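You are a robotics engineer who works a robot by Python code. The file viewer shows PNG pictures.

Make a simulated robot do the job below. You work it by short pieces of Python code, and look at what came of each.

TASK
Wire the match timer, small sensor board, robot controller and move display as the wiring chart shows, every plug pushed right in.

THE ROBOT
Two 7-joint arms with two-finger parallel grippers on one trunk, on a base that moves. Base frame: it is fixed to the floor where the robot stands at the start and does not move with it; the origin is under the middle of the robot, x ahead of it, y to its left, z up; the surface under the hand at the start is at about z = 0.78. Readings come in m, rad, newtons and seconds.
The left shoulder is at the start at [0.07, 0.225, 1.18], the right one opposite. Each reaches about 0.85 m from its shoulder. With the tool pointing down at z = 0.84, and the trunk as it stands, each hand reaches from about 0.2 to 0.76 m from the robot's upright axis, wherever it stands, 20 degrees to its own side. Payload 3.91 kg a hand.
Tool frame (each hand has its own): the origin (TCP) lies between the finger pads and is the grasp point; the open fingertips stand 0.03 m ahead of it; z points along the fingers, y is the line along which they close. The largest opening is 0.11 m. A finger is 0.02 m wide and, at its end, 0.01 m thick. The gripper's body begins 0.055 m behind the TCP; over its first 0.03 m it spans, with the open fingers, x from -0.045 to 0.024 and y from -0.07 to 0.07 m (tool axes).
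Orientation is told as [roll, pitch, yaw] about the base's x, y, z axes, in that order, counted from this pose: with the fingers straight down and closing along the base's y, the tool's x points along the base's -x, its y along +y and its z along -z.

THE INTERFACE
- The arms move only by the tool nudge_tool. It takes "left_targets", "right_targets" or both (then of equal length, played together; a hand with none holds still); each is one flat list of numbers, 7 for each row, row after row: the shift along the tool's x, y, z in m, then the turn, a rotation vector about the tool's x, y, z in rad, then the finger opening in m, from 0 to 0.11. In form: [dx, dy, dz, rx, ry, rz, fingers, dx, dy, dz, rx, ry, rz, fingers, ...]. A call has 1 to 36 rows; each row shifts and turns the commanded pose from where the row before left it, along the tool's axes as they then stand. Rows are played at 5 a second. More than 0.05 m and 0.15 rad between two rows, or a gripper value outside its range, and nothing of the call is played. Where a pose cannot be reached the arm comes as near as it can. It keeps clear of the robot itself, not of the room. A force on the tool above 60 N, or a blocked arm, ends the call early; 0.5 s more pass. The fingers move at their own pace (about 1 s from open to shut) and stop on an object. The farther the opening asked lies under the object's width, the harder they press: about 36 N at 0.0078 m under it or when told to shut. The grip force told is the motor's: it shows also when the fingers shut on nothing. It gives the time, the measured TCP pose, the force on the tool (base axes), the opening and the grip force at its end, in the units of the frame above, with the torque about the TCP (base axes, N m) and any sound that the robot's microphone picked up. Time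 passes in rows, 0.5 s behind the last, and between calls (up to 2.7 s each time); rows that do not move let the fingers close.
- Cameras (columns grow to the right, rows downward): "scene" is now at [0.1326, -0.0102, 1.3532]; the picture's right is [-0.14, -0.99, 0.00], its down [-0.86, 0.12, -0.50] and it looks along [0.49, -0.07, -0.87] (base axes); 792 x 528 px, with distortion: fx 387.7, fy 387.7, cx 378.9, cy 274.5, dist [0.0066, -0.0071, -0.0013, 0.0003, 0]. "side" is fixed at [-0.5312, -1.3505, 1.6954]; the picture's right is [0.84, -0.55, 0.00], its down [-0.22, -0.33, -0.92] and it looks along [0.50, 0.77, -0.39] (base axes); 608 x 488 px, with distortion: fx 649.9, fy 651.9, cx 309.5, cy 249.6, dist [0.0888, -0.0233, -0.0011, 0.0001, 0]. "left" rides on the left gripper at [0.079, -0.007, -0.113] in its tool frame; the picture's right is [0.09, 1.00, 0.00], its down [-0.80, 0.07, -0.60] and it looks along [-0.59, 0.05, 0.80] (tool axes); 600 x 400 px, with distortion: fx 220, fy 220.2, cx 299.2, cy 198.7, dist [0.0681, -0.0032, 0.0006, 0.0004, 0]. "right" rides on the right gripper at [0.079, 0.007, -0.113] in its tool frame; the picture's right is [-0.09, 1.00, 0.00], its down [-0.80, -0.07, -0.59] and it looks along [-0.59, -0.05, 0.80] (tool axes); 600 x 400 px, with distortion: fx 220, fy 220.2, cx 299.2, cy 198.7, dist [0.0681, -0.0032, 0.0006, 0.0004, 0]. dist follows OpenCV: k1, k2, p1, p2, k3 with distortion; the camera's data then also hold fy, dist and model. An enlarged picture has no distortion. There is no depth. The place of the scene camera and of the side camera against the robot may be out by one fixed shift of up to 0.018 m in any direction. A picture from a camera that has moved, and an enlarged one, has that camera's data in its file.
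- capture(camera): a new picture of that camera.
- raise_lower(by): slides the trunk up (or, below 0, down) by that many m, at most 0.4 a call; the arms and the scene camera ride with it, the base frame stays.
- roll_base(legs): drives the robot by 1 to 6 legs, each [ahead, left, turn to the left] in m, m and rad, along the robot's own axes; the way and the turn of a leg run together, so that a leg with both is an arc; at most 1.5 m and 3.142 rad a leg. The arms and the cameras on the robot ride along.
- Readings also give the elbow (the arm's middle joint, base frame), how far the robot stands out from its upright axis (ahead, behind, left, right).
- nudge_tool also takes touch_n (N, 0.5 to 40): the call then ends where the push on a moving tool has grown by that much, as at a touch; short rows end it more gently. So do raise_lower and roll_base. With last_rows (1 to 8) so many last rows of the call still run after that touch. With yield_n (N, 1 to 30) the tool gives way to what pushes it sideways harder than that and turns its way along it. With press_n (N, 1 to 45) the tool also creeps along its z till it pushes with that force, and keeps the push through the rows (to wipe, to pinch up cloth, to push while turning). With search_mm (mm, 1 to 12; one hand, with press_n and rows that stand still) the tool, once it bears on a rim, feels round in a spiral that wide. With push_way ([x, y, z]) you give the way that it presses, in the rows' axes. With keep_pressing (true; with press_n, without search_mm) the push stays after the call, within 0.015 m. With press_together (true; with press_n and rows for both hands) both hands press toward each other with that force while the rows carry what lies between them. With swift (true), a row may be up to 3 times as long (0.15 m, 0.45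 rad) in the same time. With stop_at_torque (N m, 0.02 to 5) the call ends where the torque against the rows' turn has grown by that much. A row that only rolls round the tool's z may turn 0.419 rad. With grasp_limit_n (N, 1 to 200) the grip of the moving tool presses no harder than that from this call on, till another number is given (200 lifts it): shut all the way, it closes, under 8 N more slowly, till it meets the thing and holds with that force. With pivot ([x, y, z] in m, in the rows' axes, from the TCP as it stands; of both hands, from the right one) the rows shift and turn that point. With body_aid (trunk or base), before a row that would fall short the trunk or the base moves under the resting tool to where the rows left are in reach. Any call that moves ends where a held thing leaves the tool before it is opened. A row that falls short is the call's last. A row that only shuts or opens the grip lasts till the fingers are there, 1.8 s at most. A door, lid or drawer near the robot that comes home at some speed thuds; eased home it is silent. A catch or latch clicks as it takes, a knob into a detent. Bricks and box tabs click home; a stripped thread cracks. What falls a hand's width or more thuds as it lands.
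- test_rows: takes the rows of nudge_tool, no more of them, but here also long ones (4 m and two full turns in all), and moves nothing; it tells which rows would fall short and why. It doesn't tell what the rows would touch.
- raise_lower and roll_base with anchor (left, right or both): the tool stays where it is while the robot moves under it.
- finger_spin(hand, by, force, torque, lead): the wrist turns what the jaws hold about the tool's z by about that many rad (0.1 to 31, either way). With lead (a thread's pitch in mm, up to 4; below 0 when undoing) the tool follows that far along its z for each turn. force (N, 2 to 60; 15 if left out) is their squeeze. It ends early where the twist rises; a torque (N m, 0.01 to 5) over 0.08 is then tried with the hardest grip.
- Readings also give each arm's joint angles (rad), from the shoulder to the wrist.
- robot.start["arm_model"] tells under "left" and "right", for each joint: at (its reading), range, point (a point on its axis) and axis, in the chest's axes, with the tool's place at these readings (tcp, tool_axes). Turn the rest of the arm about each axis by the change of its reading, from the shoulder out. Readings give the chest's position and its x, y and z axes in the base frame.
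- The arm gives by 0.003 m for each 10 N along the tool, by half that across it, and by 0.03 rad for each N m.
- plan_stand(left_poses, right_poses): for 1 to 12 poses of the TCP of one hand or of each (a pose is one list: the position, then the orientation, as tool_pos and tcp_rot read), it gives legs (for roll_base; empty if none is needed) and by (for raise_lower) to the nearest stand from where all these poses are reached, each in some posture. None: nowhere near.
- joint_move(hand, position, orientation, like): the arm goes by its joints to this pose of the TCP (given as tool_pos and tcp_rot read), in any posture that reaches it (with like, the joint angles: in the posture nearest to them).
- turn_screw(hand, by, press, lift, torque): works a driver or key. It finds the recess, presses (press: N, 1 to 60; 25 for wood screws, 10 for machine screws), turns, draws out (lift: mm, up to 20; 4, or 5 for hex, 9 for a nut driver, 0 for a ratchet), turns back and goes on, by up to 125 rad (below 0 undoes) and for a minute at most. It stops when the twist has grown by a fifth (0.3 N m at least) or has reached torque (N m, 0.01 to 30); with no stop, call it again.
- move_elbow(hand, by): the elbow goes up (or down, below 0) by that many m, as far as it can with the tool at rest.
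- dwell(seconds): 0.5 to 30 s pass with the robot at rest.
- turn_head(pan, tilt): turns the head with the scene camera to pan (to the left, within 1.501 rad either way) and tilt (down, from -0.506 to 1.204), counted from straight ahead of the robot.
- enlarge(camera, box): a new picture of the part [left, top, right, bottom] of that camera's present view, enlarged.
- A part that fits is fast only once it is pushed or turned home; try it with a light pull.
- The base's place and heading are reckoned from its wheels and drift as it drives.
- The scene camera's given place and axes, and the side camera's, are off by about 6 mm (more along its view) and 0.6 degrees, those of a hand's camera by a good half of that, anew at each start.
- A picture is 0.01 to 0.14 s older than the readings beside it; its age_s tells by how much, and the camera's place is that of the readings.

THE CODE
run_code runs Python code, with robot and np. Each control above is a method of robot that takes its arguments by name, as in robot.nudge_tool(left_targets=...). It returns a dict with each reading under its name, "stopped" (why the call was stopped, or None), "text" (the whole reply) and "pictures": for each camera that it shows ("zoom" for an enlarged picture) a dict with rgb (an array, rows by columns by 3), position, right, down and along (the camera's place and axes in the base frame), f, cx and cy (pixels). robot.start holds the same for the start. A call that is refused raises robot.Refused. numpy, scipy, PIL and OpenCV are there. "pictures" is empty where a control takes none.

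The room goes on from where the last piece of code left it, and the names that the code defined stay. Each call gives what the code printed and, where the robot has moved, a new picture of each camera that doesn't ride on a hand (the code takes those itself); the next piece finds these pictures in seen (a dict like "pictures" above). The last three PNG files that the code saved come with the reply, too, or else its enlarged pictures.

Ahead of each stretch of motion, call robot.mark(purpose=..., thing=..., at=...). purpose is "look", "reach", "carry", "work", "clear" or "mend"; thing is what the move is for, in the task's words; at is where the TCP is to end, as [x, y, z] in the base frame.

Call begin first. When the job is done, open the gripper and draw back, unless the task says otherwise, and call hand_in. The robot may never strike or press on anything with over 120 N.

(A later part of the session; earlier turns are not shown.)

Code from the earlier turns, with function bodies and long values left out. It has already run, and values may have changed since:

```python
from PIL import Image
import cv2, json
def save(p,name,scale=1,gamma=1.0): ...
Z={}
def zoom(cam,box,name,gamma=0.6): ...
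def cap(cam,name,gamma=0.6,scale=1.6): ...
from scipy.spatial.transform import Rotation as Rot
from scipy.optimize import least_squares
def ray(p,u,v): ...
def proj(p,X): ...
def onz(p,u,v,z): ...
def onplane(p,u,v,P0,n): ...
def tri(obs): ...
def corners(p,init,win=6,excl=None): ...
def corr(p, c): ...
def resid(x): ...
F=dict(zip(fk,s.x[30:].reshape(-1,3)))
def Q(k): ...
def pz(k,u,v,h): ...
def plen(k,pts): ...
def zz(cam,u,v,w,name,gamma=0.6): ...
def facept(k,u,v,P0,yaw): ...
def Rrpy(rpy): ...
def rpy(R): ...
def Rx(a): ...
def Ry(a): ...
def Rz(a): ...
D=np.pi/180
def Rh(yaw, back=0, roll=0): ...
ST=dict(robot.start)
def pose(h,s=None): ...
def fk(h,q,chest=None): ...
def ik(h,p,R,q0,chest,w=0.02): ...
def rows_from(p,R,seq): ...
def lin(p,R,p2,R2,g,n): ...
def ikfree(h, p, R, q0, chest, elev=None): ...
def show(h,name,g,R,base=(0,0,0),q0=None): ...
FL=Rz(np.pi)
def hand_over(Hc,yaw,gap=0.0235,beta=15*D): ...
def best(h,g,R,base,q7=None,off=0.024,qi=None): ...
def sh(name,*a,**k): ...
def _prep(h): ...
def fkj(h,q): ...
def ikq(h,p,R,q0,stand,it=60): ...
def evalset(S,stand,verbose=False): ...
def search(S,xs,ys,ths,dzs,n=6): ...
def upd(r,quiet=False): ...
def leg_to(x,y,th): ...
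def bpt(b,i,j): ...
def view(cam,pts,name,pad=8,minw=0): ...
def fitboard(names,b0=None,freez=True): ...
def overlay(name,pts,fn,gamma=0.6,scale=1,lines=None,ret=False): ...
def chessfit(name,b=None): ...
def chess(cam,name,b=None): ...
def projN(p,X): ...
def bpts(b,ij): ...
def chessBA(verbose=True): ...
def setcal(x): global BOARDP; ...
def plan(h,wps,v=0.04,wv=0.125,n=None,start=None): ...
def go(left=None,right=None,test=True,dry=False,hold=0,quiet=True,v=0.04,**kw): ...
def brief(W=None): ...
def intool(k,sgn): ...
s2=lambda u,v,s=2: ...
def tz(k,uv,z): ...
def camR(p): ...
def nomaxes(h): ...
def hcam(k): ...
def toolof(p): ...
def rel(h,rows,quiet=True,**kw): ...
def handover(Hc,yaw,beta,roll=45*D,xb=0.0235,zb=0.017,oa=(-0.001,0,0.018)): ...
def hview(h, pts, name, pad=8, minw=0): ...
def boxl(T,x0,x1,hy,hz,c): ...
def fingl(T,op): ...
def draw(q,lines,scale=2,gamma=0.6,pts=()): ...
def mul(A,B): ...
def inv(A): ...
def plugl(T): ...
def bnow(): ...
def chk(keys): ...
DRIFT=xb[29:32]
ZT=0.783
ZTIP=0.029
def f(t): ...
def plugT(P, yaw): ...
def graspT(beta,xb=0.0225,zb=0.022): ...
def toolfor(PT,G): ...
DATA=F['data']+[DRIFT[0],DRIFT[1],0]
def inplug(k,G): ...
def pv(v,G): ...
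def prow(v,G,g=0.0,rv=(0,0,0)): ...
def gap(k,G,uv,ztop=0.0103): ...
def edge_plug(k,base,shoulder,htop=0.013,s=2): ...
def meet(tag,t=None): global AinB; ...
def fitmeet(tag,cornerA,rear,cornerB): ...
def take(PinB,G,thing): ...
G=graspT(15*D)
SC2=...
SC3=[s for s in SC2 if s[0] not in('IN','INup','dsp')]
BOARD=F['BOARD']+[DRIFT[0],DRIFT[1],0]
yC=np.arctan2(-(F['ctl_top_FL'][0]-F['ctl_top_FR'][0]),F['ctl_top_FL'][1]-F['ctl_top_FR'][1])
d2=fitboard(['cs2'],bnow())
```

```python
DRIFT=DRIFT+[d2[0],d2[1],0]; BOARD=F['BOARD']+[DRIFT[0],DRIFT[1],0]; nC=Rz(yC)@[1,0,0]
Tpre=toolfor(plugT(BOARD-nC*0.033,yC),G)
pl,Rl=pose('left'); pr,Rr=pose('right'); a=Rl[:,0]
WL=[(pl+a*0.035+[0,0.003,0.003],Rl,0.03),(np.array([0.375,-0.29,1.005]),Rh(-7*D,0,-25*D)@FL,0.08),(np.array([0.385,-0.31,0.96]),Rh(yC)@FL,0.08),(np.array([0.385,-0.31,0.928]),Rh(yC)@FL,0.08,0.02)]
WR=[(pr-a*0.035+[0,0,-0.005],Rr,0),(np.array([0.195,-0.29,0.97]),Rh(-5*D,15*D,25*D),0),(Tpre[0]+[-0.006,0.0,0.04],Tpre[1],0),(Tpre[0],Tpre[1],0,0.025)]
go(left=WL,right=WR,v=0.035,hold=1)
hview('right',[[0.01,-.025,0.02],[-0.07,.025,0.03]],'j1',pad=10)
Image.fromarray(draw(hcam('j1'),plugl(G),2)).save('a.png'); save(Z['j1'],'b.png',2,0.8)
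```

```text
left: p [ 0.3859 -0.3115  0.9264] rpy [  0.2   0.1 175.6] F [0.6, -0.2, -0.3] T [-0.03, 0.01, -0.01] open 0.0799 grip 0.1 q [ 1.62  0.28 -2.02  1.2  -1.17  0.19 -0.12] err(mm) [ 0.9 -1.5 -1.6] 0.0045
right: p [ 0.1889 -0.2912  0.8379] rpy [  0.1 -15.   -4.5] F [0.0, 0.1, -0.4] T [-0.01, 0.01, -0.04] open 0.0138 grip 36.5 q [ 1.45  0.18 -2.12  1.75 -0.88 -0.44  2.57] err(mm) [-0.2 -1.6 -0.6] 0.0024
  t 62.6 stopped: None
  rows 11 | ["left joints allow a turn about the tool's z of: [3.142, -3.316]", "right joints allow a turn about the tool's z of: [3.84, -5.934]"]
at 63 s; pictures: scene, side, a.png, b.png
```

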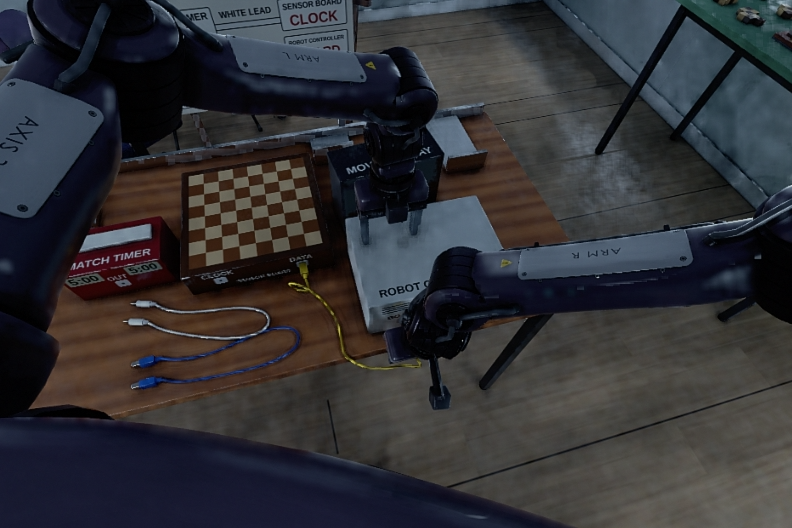

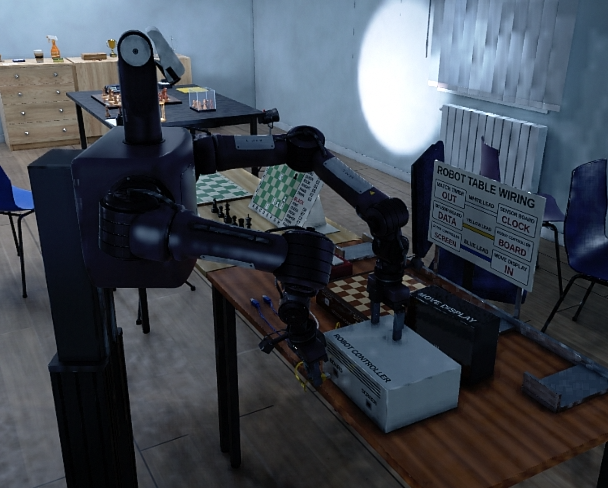

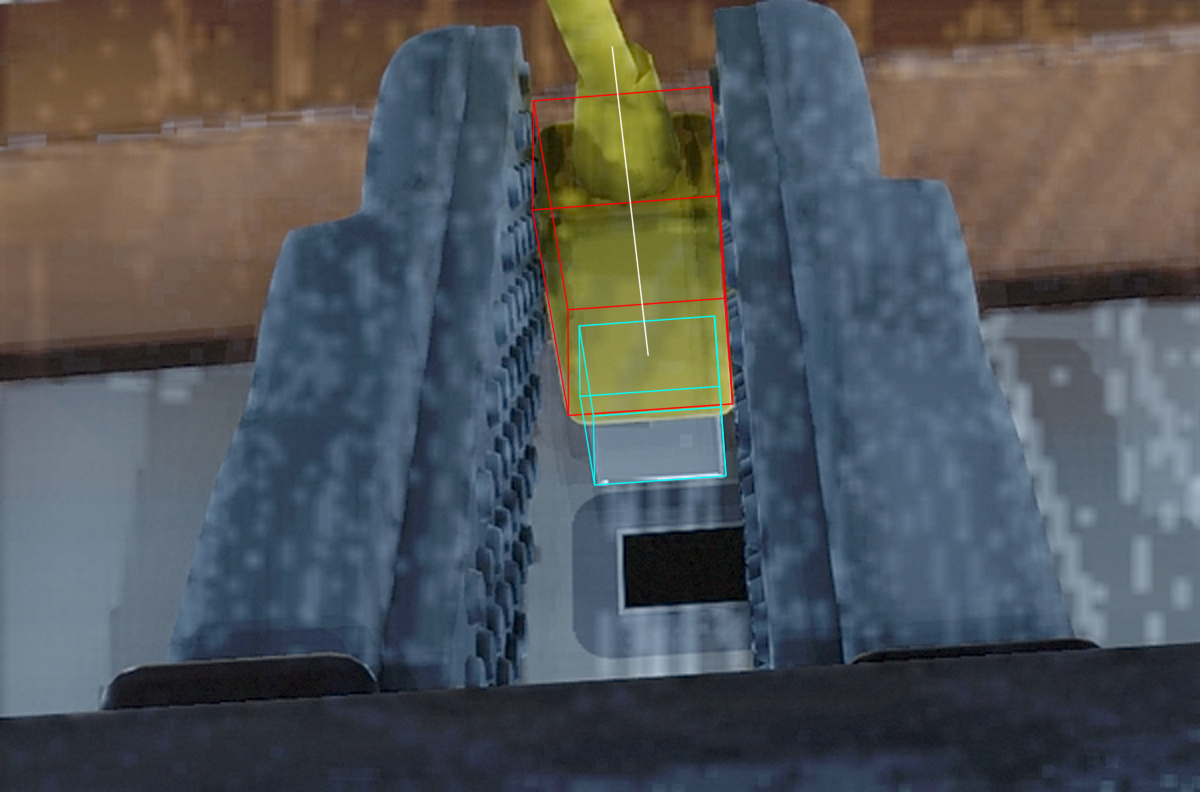

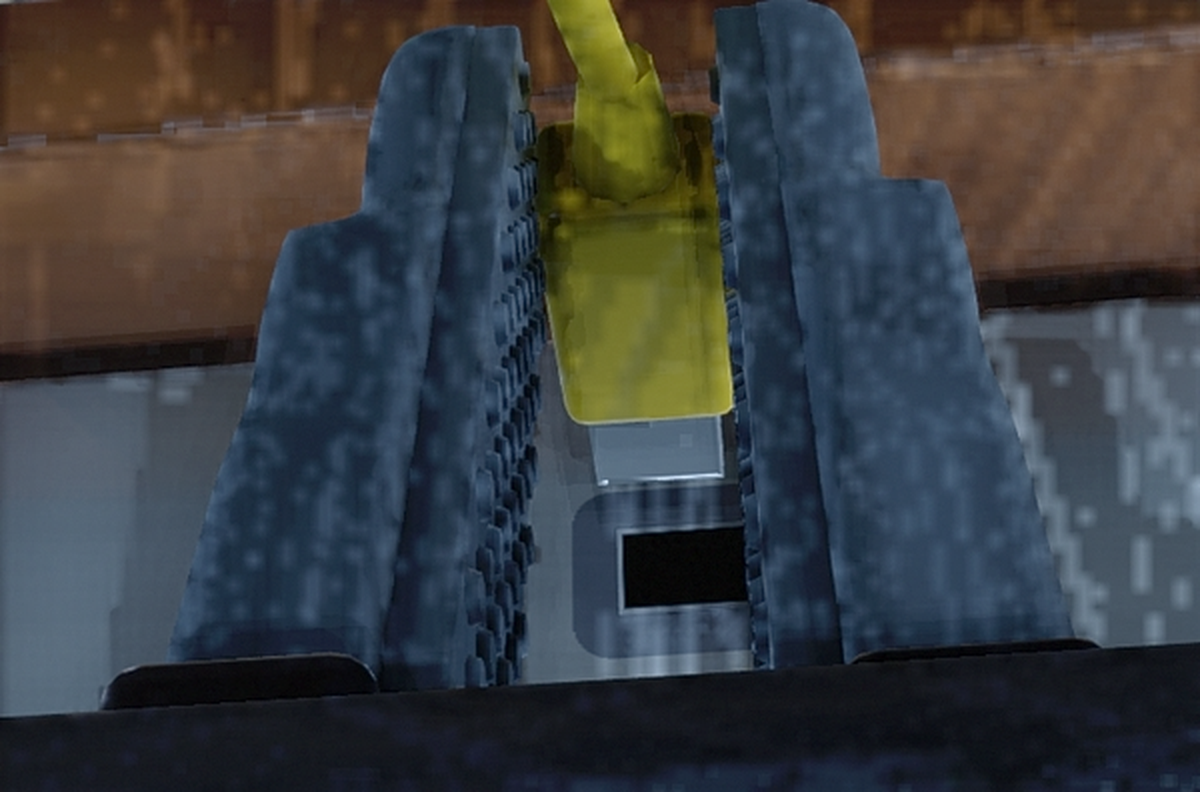

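```python
def measure(k,G,metal,sockL,bottom,target,s=2):
    q=inplug(k,G); M=np.array([onplane(q,*s2(*uv,s),[0,0,0.004],[0,0,1]) for uv in metal]); print('metal edge',1000*M.mean(0),'w',1000*abs(M[1,1]-M[0,1]))
    T1=mul(pose('right'),G); T2=mul(toolof(Z[k]),G); TP=((T1[0]+T2[0])/2,T1[1]); print('plug world',T1[0],T2[0],Rot.from_matrix(TP[1]).as_euler('xyz')/D,'socket by map',1000*(TP[1].T@(target-TP[0])))
    if bottom: print('bottom edge',np.round([1000*onplane(q,*s2(*uv,s),[0,0,ZT-TP[0][2]],[0,0,1]) for uv in bottom],1).tolist())
    d0=(TP[1].T@(target-TP[0]))[0]
    for d in[d0-0.002,d0,d0+0.002]:
        print('  d %.1f'%(1000*d),np.round([1000*onplane(q,*s2(*uv,s),[d,0,0],[1,0,0])[1:] for uv in sockL],2).tolist())
measure('j1',G,[(598,486),(724,477)],[(623,535),(625,608),(743,527),(746,600)],[(5,381),(250,362),(990,310),(1195,296)],BOARD)
view('side',[BOARD+[-0.06,0,0.01],BOARD+[0.01,0,-0.01]],'j2',pad=8); save(Z['j2'],'a.png',1.5,0.55)
```

```text
metal edge [13.2501  0.0947  4.    ] w 11.533532819658605
plug world [ 0.217  -0.2934  0.8167] [ 0.2171 -0.294   0.8171] [ 0.1107 -0.0115 -4.4967] socket by map [32.9886  2.014   0.3533]
bottom edge [[36.6, -76.4, -33.9], [36.4, -47.5, -33.9], [36.8, 37.1, -33.9], [36.9, 59.9, -33.9]]
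  d 31.0 [[-4.73, -2.6], [-4.74, 6.07], [7.39, -2.59], [7.14, 6.05]]
  d 33.0 [[-4.87, -3.98], [-4.87, 4.8], [7.41, -3.97], [7.16, 4.79]]
  d 35.0 [[-5.01, -5.36], [-5.01, 3.53], [7.43, -5.35], [7.17, 3.52]]
at 63 s; pictures: a.png
```

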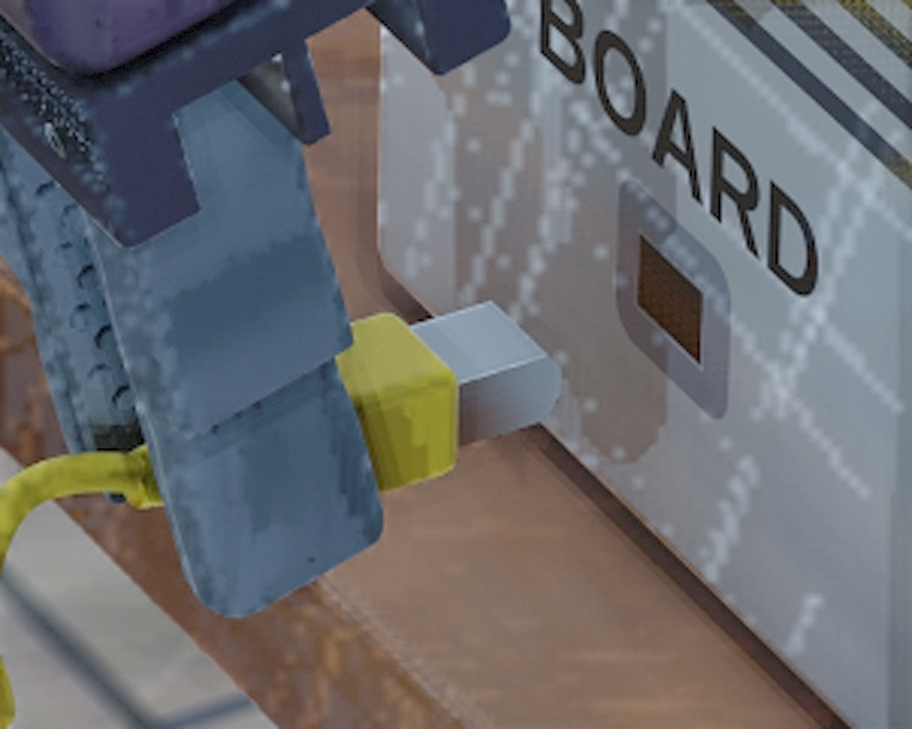

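```python
def relsolve(kh,G,metal_h,sockL_h,k2,metal_2,sock_2,s=2,s2_=1.5):
    # metal_h: two top front corners; sockL_h: socket's bottom and top corner on the -y side; *_2: top corners (+y, -y) in the other camera
    q=inplug(kh,G); M=np.mean([onplane(q,*s2(*uv,s),[0,0,0.004],[0,0,1]) for uv in metal_h],0); TP=mul(pose('right'),G); W=lambda X:TP[0]+TP[1]@X; q2=Q(k2)
    def f(S):
        r=list(proj(q,S+[0,-.00635,-.0044])-s2(*sockL_h[0],s))+list(proj(q,S+[0,-.00635,.0044])-s2(*sockL_h[1],s))
        r+=list((proj(q2,W(S+[0,0,.0044]))-proj(q2,W(M)))-(np.mean(sock_2,0)-np.mean(metal_2,0))/s2_)
        return r
    s_=least_squares(f,[0.033,0,0],x_scale=0.01); print('socket',1000*s_.x,'metal',1000*M,s_.fun.round(1)); return s_.x,M
S,M=relsolve('j1',G,[(598,486),(724,477)],[(623,535),(625,608)],'j2',[(491,302),(545,356)],[(641,233),(703,293)])
```

```text
socket [32.9455  1.5256  0.6008] metal [13.2501  0.0947  4.    ] [ 0.2  0.6  0.3  0.7 -0.4  1. ]
at 63 s; pictures: none, as the robot has not moved
```

```python
robot.mark(purpose='work',thing='robot controller (hold it still)',at=[0.386,-0.311,0.92])
r=rel('left',[[0,0,0.004,0,0,0,0.08],[0,0,0,0,0,0,0.08],[0,0,0,0,0,0,0.08]],press_n=15,keep_pressing=True)
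robot.mark(purpose='work',thing='yellow lead, second plug into BOARD',at=toolfor(plugT(BOARD,yC),G)[0].tolist())
r=rel('right',[prow([0.009,0.0014,0.0006],G),prow([0.0067,0,0],G)])
hview('right',[[0.0,-.02,0.02],[-0.055,.02,0.03]],'j3',pad=8); save(Z['j3'],'a.png',2,0.8)
view('side',[BOARD+[-0.06,0,0.01],BOARD+[0.01,0,-0.01]],'j4',pad=8); save(Z['j4'],'b.png',1.5,0.55)
```

```text
left: p [ 0.3845 -0.3102  0.9217] rpy [ -0.1   0.1 175.7] F [0.2, 2.1, 18.1] T [0.27, 0.08, 0.0] open 0.0799 grip 0.2 q [ 1.6   0.27 -2.02  1.18 -1.17  0.19 -0.13]
right: p [ 0.1877 -0.2897  0.8385] rpy [  0.2 -15.1  -4.5] F [0.9, 0.5, -0.8] T [0.01, 0.02, -0.02] open 0.0138 grip 35.7 q [ 1.45  0.18 -2.12  1.74 -0.87 -0.43  2.56]
  t 63.6 stopped: None
  | ["left joints allow a turn about the tool's z of: [3.142, -3.316]"]
left: p [ 0.3845 -0.3102  0.9217] rpy [ -0.1   0.1 175.7] F [-0.5, 2.2, 14.7] T [0.2, 0.1, -0.02] open 0.0799 grip 0.3 q [ 1.61  0.27 -2.02  1.18 -1.17  0.19 -0.13]
right: p [ 0.2057 -0.291   0.8387] rpy [  0.2 -15.1  -4.5] F [0.3, -0.1, 0.4] T [-0.01, 0.02, 0.02] open 0.0138 grip 36.2 q [ 1.47  0.14 -2.12  1.69 -0.87 -0.39  2.56]
  t 65.0 stopped: None
  | ["right joints allow a turn about the tool's z of: [3.84, -5.934]"]
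at 65 s; pictures: scene, side, a.png, b.png
```

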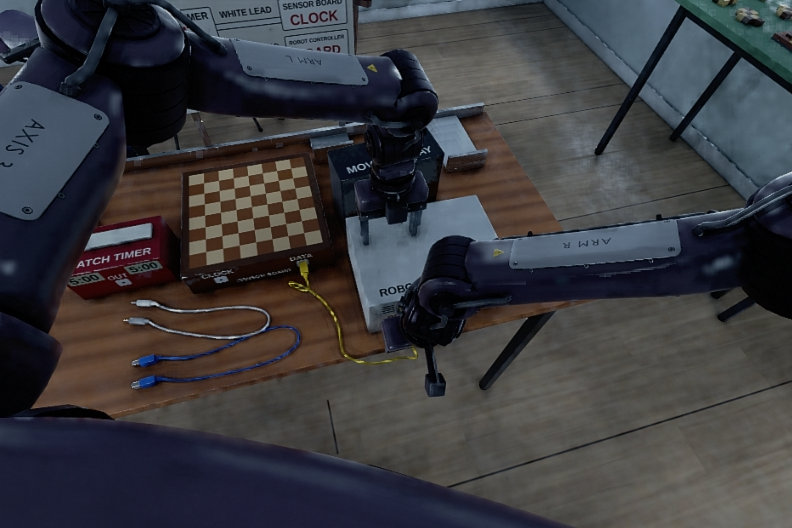

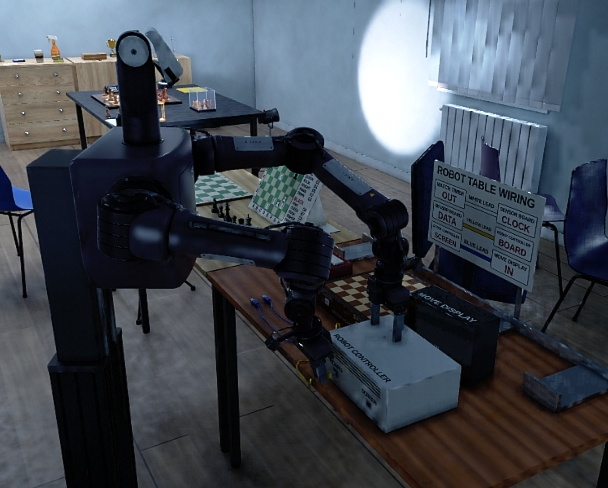

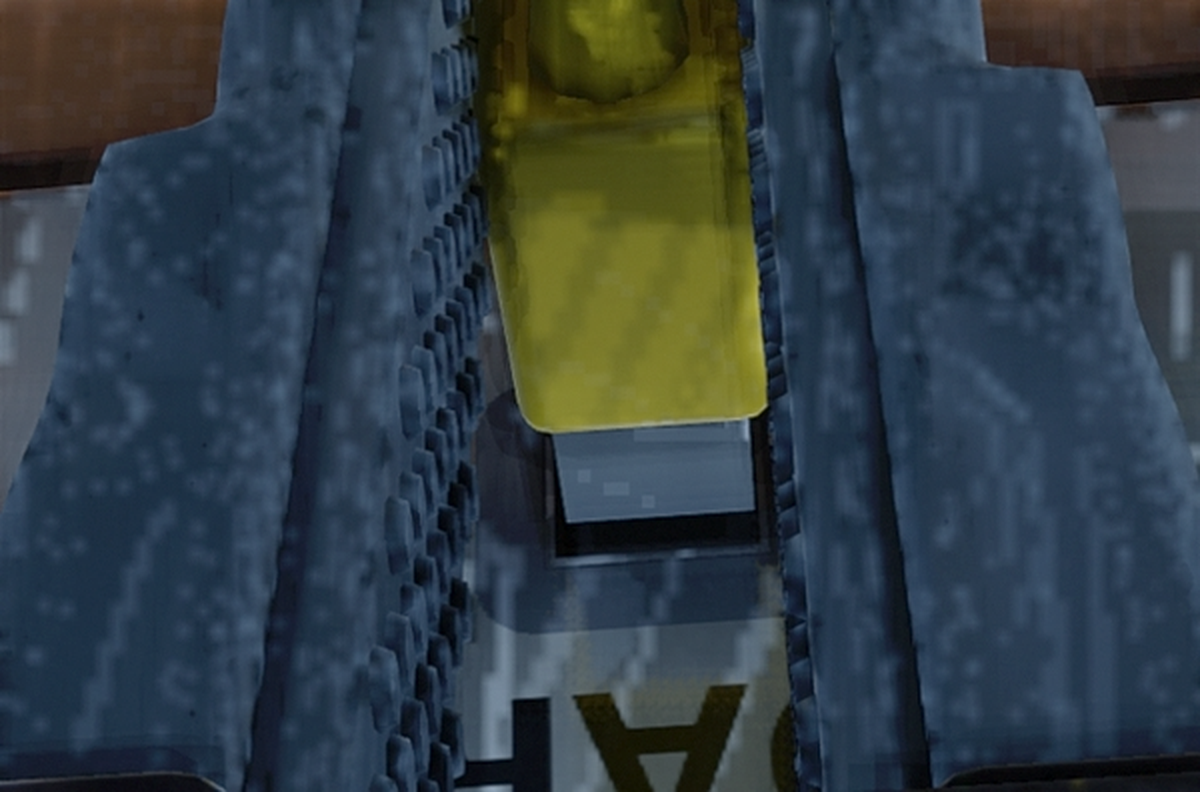

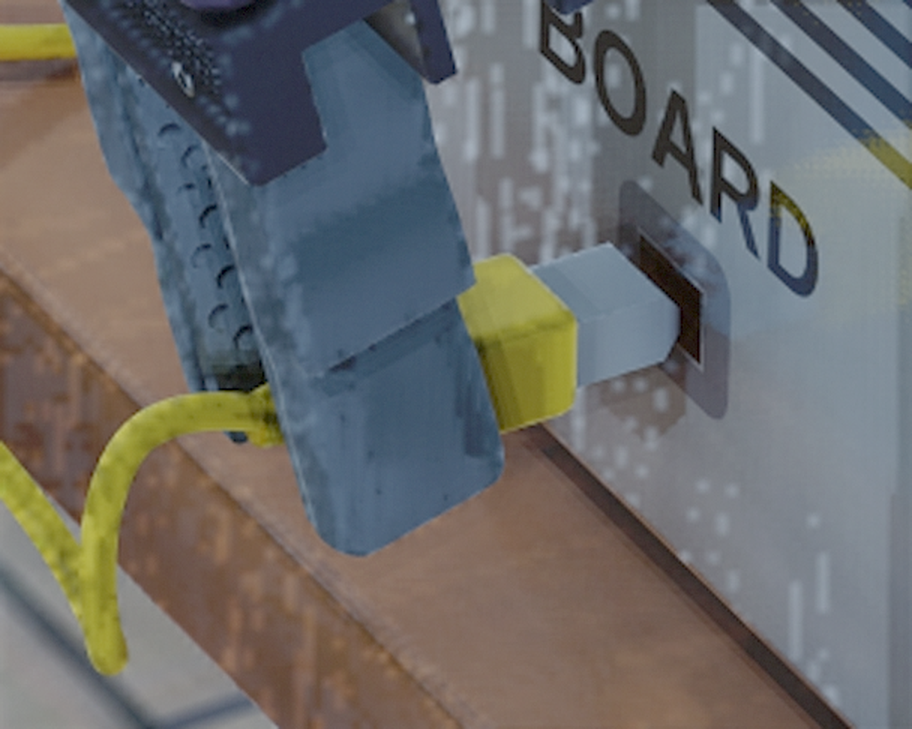

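```python
def seat(G,yaw,g=0.0,slide=0.011,force=22,dy=0,dz=0):
    p0=mul(pose('right'),G)[0]; n=4
    r=rel('right',[prow([slide/n,dy,dz],G,g)]+[prow([slide/n,0,0],G,g)]*(n-1),touch_n=9)
    w=Rz(yaw).T@(mul(pose('right'),G)[0]-p0); print('slid',w)
    if w[0]<0.006: print('stopped early'); return False
    r=rel('right',[prow([0,0,0],G,g)]*7,press_n=force,push_way=pv([1,0,0],G).tolist())
    print('in all',Rz(yaw).T@(mul(pose('right'),G)[0]-p0)); return 'snap' in r['text'] or 'click' in r['text']
print(seat(G,yC))
hview('right',[[0.0,-.02,0.02],[-0.045,.02,0.03]],'j5',pad=8); save(Z['j5'],'a.png',1.5,0.7)
view('side',[BOARD+[-0.06,0,0.01],BOARD+[0.01,0,-0.01]],'j6',pad=8); save(Z['j6'],'b.png',1.5,0.55)
```

```text
left: p [ 0.3845 -0.3102  0.9217] rpy [ -0.1   0.1 175.7] F [1.6, 2.5, 14.2] T [0.21, 0.07, 0.02] open 0.0799 grip 0.4 q [ 1.61  0.27 -2.02  1.18 -1.17  0.19 -0.13]
right: p [ 0.2131 -0.2914  0.8387] rpy [  0.1 -14.9  -4.5] F [-5.3, -1.6, 2.1] T [-0.03, 0.07, -0.05] open 0.0138 grip 35.6 q [ 1.46  0.13 -2.12  1.65 -0.87 -0.37  2.54]
  t 66.2 stopped: None
  | ["right joints allow a turn about the tool's z of: [3.665, -5.934]"]
slid [ 0.0073  0.0001 -0.0001]
left: p [ 0.3843 -0.3102  0.9217] rpy [ -0.1   0.4 175.6] F [4.0, 3.7, 14.5] T [0.1, 0.03, -0.07] open 0.0799 grip 0.3 q [ 1.6   0.26 -2.02  1.17 -1.17  0.19 -0.14]
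right: p [ 0.2202 -0.2925  0.8396] rpy [ -0.1 -13.9  -4.4] F [-21.9, -1.0, 4.3] T [-0.03, 0.26, -0.11] open 0.0138 grip 36.0 q [ 1.46  0.11 -2.1   1.6  -0.89 -0.33  2.53]
  t 67.8 stopped: None
  | ["right joints allow a turn about the tool's z of: [3.491, -5.934]", 'heard: snap']
in all [ 0.0141 -0.0004  0.0003]
True
at 68 s; pictures: scene, side, a.png, b.png
```

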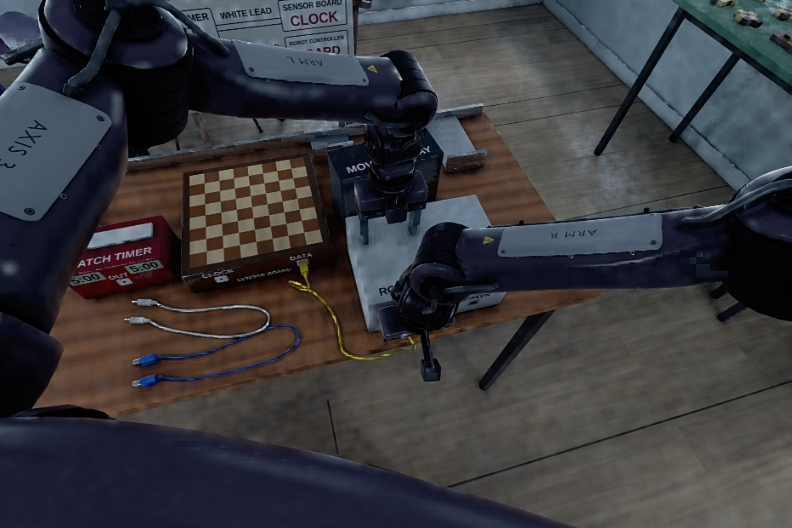

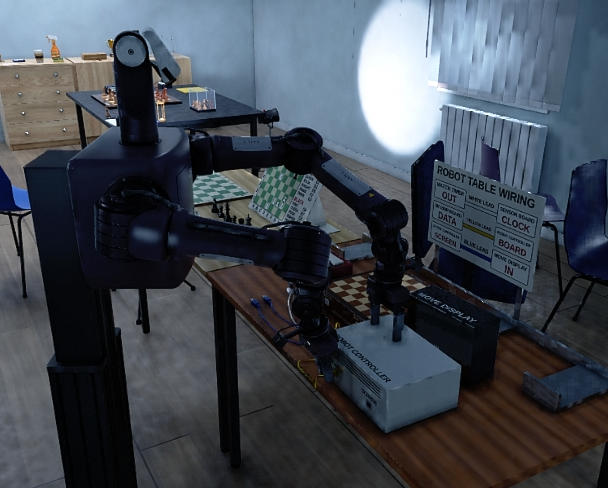

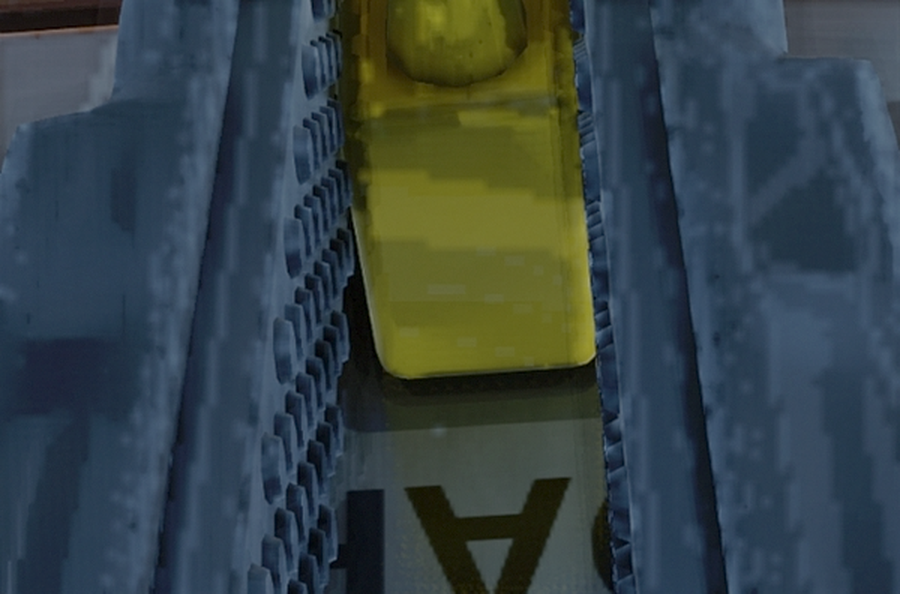

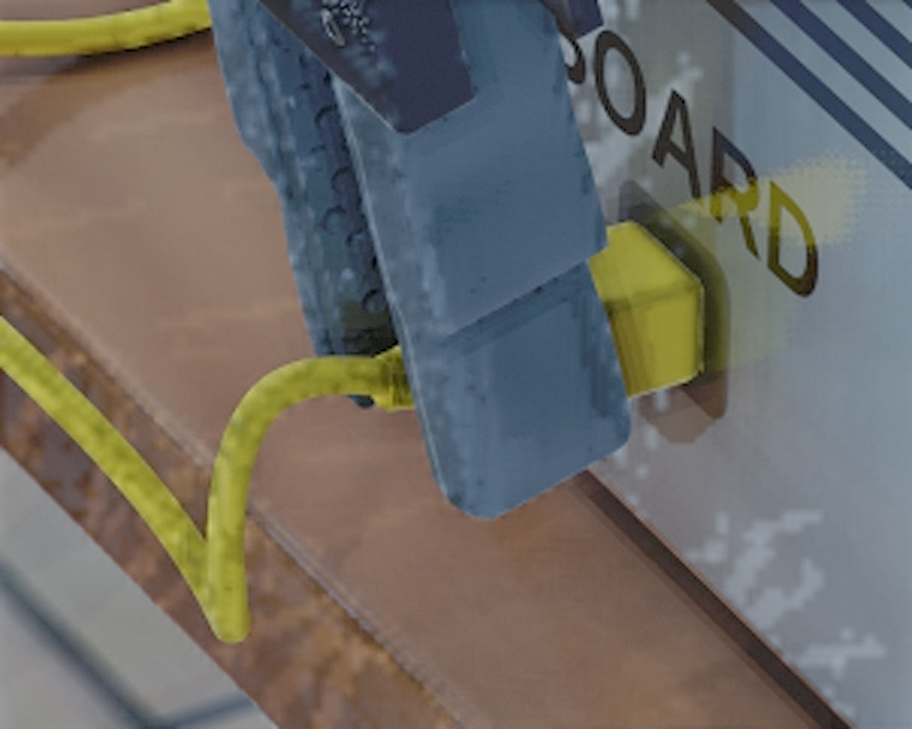

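```python
def crop(k,box,s=3,gamma=0.55):
    a=(255*(np.asarray(Z[k]['rgb'])/255.)**gamma).astype(np.uint8)[box[1]:box[3],box[0]:box[2]]; return cv2.resize(a,None,fx=s,fy=s,interpolation=cv2.INTER_CUBIC)
r=rel('right',[prow([0,0,0],G)]*2,press_n=1,push_way=pv([1,0,0],G).tolist())
view('side',[BOARD+[-0.06,0,0.01],BOARD+[0.01,0,-0.01]],'j7',pad=8)
r=rel('right',[prow([0,0,0],G)]*3,press_n=3,push_way=pv([-1,0,0],G).tolist())
view('side',[BOARD+[-0.06,0,0.01],BOARD+[0.01,0,-0.01]],'j8',pad=8)
Image.fromarray(np.hstack([crop(k,(380,110,510,300)) for k in['j6','j7','j8']])).save('a.png')
```

```text
left: p [ 0.3845 -0.3102  0.9217] rpy [  0.1   0.1 175.6] F [-0.5, 3.4, 14.6] T [0.13, 0.08, 0.02] open 0.0799 grip 0.4 q [ 1.61  0.27 -2.02  1.18 -1.17  0.2  -0.13]
right: p [ 0.2198 -0.2924  0.8391] rpy [ -0.2 -14.5  -4.5] F [-5.3, -0.9, 1.3] T [-0.06, 0.05, -0.11] open 0.0138 grip 36.4 q [ 1.46  0.12 -2.1   1.62 -0.88 -0.36  2.53]
  t 68.5 stopped: None
  | ["right joints allow a turn about the tool's z of: [3.665, -5.934]"]
left: p [ 0.3845 -0.3102  0.9217] rpy [  0.1  -0.1 175.6] F [-0.4, 2.2, 15.7] T [0.29, 0.08, -0.01] open 0.0799 grip 0.4 q [ 1.61  0.27 -2.02  1.18 -1.17  0.19 -0.13]
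right: p [ 0.2204 -0.2913  0.8378] rpy [ -0.2 -15.1  -4.4] F [4.4, -1.1, -3.2] T [0.0, 0.06, -0.01] open 0.0138 grip 35.8 q [ 1.46  0.12 -2.1   1.64 -0.88 -0.37  2.54]
  t 69.4 stopped: None
  | ["right joints allow a turn about the tool's z of: [3.665, -5.934]"]
at 69 s; pictures: scene, side, a.png
```

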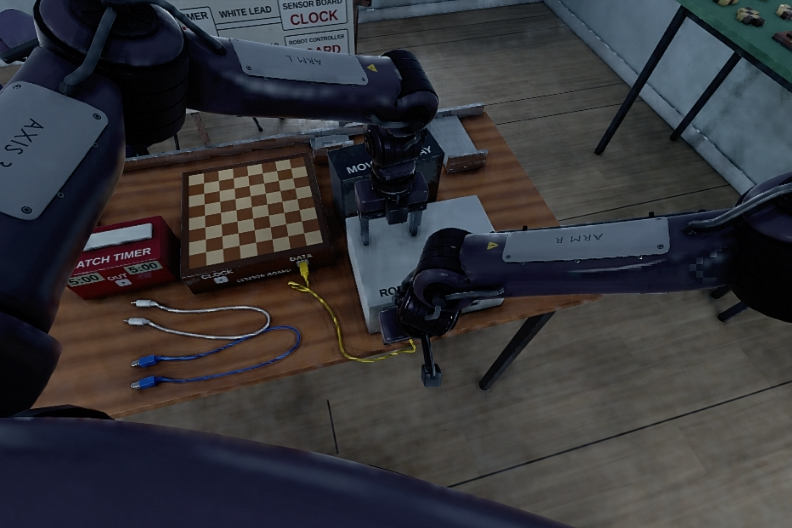

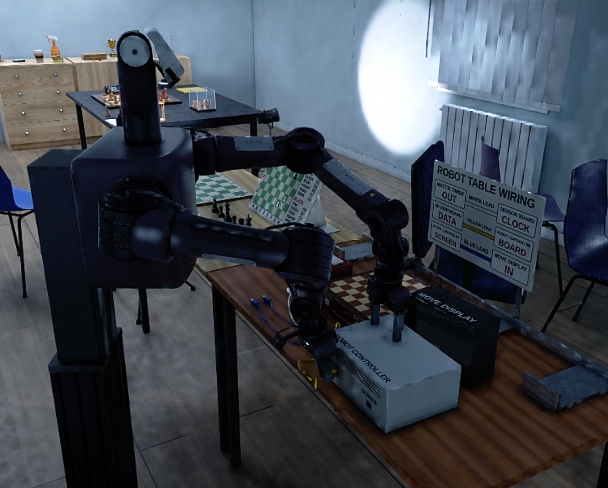

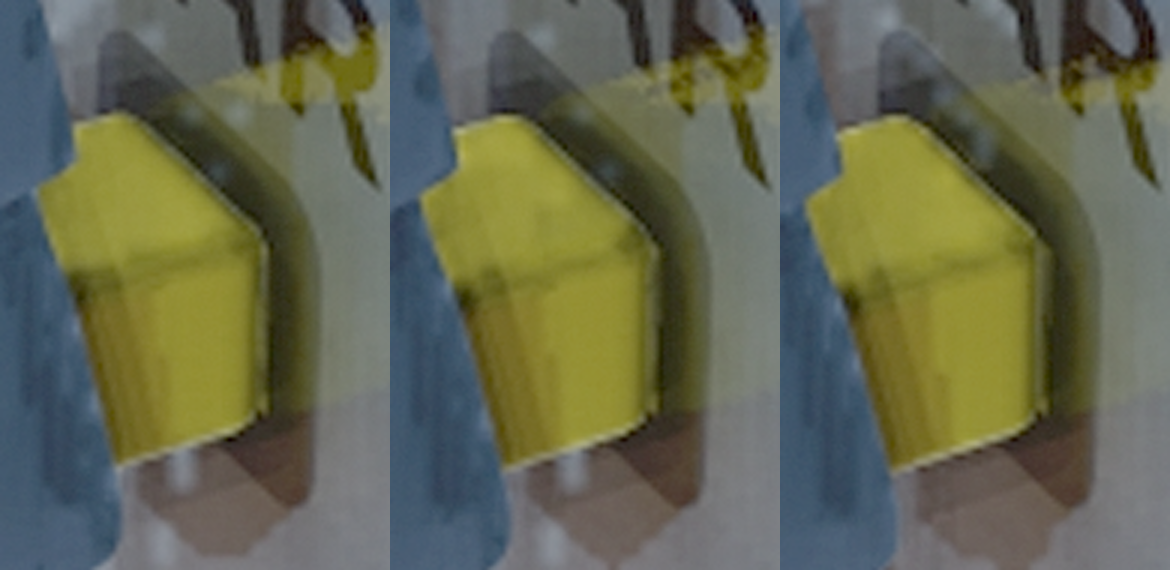

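```python
hview('right',[[0.0,-.02,0.02],[-0.045,.02,0.03]],'j9',pad=8)
Image.fromarray(np.vstack([np.hstack([draw(hcam(k),[],2,0.45)[380:790,400:900] for k in ks]) for ks in(['j5','j9'],['i4','i7'])])).save('a.png')
view('scene',[DATA+[-0.03,0.015,0],DATA+[0.0,-0.015,0.01]],'i9',pad=6); save(Z['i9'],'b.png',1,0.5)
```

```text
at 69 s; pictures: a.png, b.png
```

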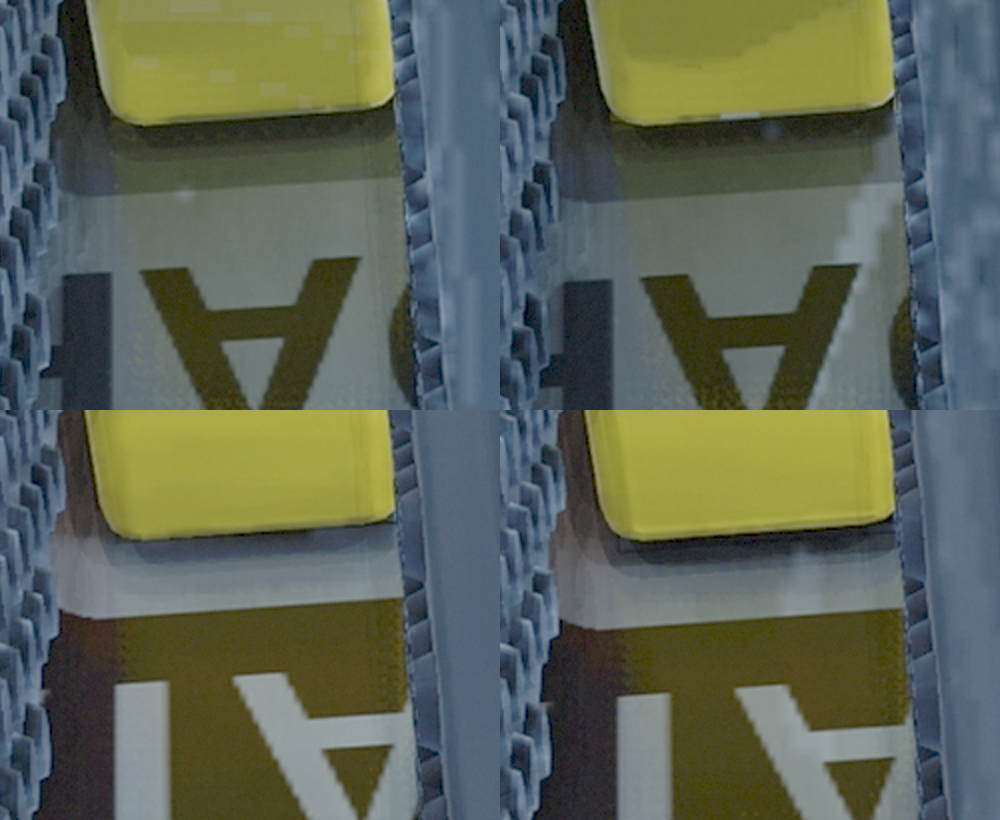

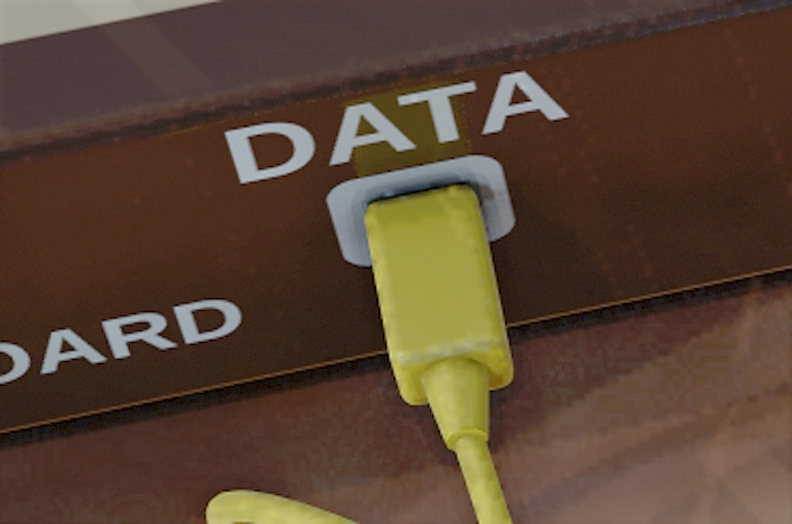

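```python
view('scene',[[0.27,0.13,0.79],[0.34,0.2,0.80]],'b1',pad=5); save(Z['b1'],'a.png',1.5,0.5)
```

```text
at 69 s; pictures: a.png
```

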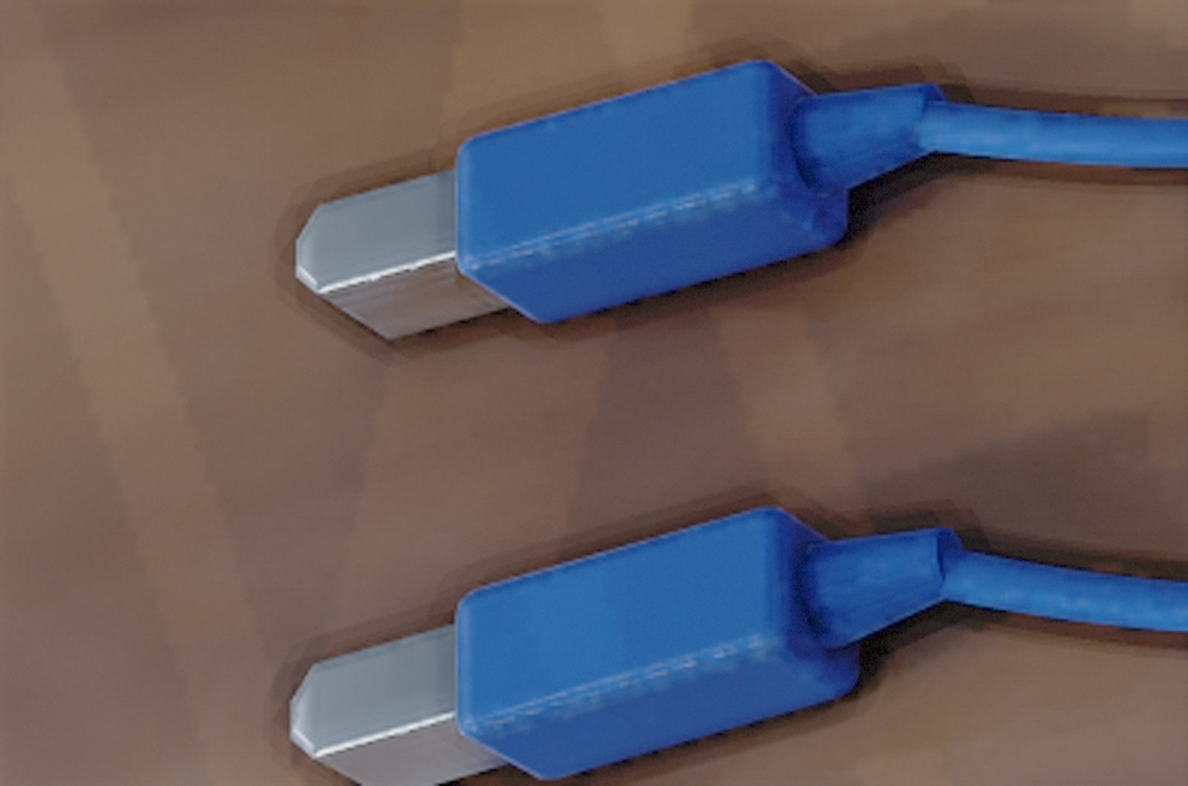

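```python
q=Q('b1'); P=[onz(q,*s2(*uv,1.5),ZT+h) for uv,h in[((457,660),.0135),((775,575),.0135),((318,754),.013),((455,714),.013)]]
d=P[0]-P[1]; yB1=np.arctan2(d[1],d[0]); d=P[2]-P[3]; print(P,yB1/D,np.arctan2(d[1],d[0])/D)
frontB1=np.array([P[0][0],P[0][1],ZT]); Rg=Rh(yB1)@FL; pre=frontB1+[0,0,ZTIP+0.05]
robot.mark(purpose='clear',thing='yellow lead, second plug',at=(pose('right')[0]+[-0.02,0,0.1]).tolist())
r=rel('right',[[0,0,0,0,0,0,0.036]])
pl,Rl=pose('left'); pr,Rr=pose('right')
HC3=np.array([0.33,-0.15,0.97]); pA,RA,pB,RB=handover(HC3,0,15*D,xb=0.0225,zb=0.022,oa=(0,0,0.023))
WL=[(pl+[0,0.005,0.035],Rl,0.034,0.025),(np.array([0.35,-0.12,0.985]),Rh(25*D)@FL,0.034),(pre+[0.005,-0.03,0.07],Rh(80*D)@FL,0.034),(pre+[0,0,0.005],Rg,0.034,0.025)]
WR=[(pr-Rr[:,2]*0.05,Rr,0.036,0.02),(np.array([0.2,-0.285,0.96]),Rh(0,15*D,18*D),0.036,0.03),(pB-RB[:,2]*0.12,RB,0.036)]
robot.mark(purpose='reach',thing='blue lead, first plug',at=(pre-[0,0,0.048]).tolist())
if go(left=WL,right=WR,v=0.045,hold=1):
    hview('left',[[0.02,-.022,0.075],[-0.04,.022,0.06],[0,0,0.03]],'b2',pad=8); save(Z['b2'],'a.png',2,0.6)
    view('scene',[BOARD+[-0.03,0.015,0],BOARD+[0.0,-0.015,0.01]],'j10',pad=6); view('scene',[DATA+[-0.03,0.015,0],DATA+[0.0,-0.015,0.01]],'i9',pad=6)
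    Image.fromarray(np.hstack([draw(Q(k),[],1,0.5) for k in['j10','i9']])).save('b.png')
```

```text
[array([0.2856, 0.1759, 0.7965]), array([0.2849, 0.1512, 0.7965]), array([0.2813, 0.1868, 0.796 ]), array([0.2813, 0.1763, 0.796 ])] 88.40003601269733 89.9117675190304
left: p [ 0.3845 -0.3102  0.9217] rpy [  0.1   0.1 175.6] F [1.0, 3.1, 14.0] T [0.22, 0.09, -0.02] open 0.0799 grip 0.3 q [ 1.61  0.27 -2.02  1.18 -1.17  0.19 -0.13]
right: p [ 0.2182 -0.2901  0.8397] rpy [  0.  -14.9  -4.5] F [-0.5, 0.2, 0.1] T [-0.03, -0.01, -0.02] open 0.0358 grip 0.0 q [ 1.46  0.13 -2.1   1.63 -0.88 -0.37  2.53]
  t 71.0 stopped: None
  | ["right joints allow a turn about the tool's z of: [3.665, -5.934]"]
left: p [0.2854 0.1755 0.8613] rpy [  0.2  -0.2 -91.6] F [0.7, -0.2, 0.2] T [-0.05, -0.02, 0.02] open 0.0337 grip 0.0 q [ 1.46  1.91 -2.13  2.05 -0.94 -0.26  0.6 ] err(mm) [-0.2 -0.4 -5.7] 0.0050
right: p [ 0.2706 -0.2476  1.0664] rpy [ 46.1 -10.4 -10.8] F [0.9, 0.3, -0.1] T [0.02, 0.01, 0.03] open 0.0358 grip 0.2 q [ 1.56  0.5  -1.69  1.75 -0.71  0.36  2.49] err(mm) [-0.1 -0.6 -0.6] 0.0040
  t 76.4 stopped: None
  rows 20 | ["left joints allow a turn about the tool's z of: [3.665, -2.443]", "right joints allow a turn about the tool's z of: [0.698, -5.934]"]
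at 76 s; pictures: scene, side, a.png, b.png
```

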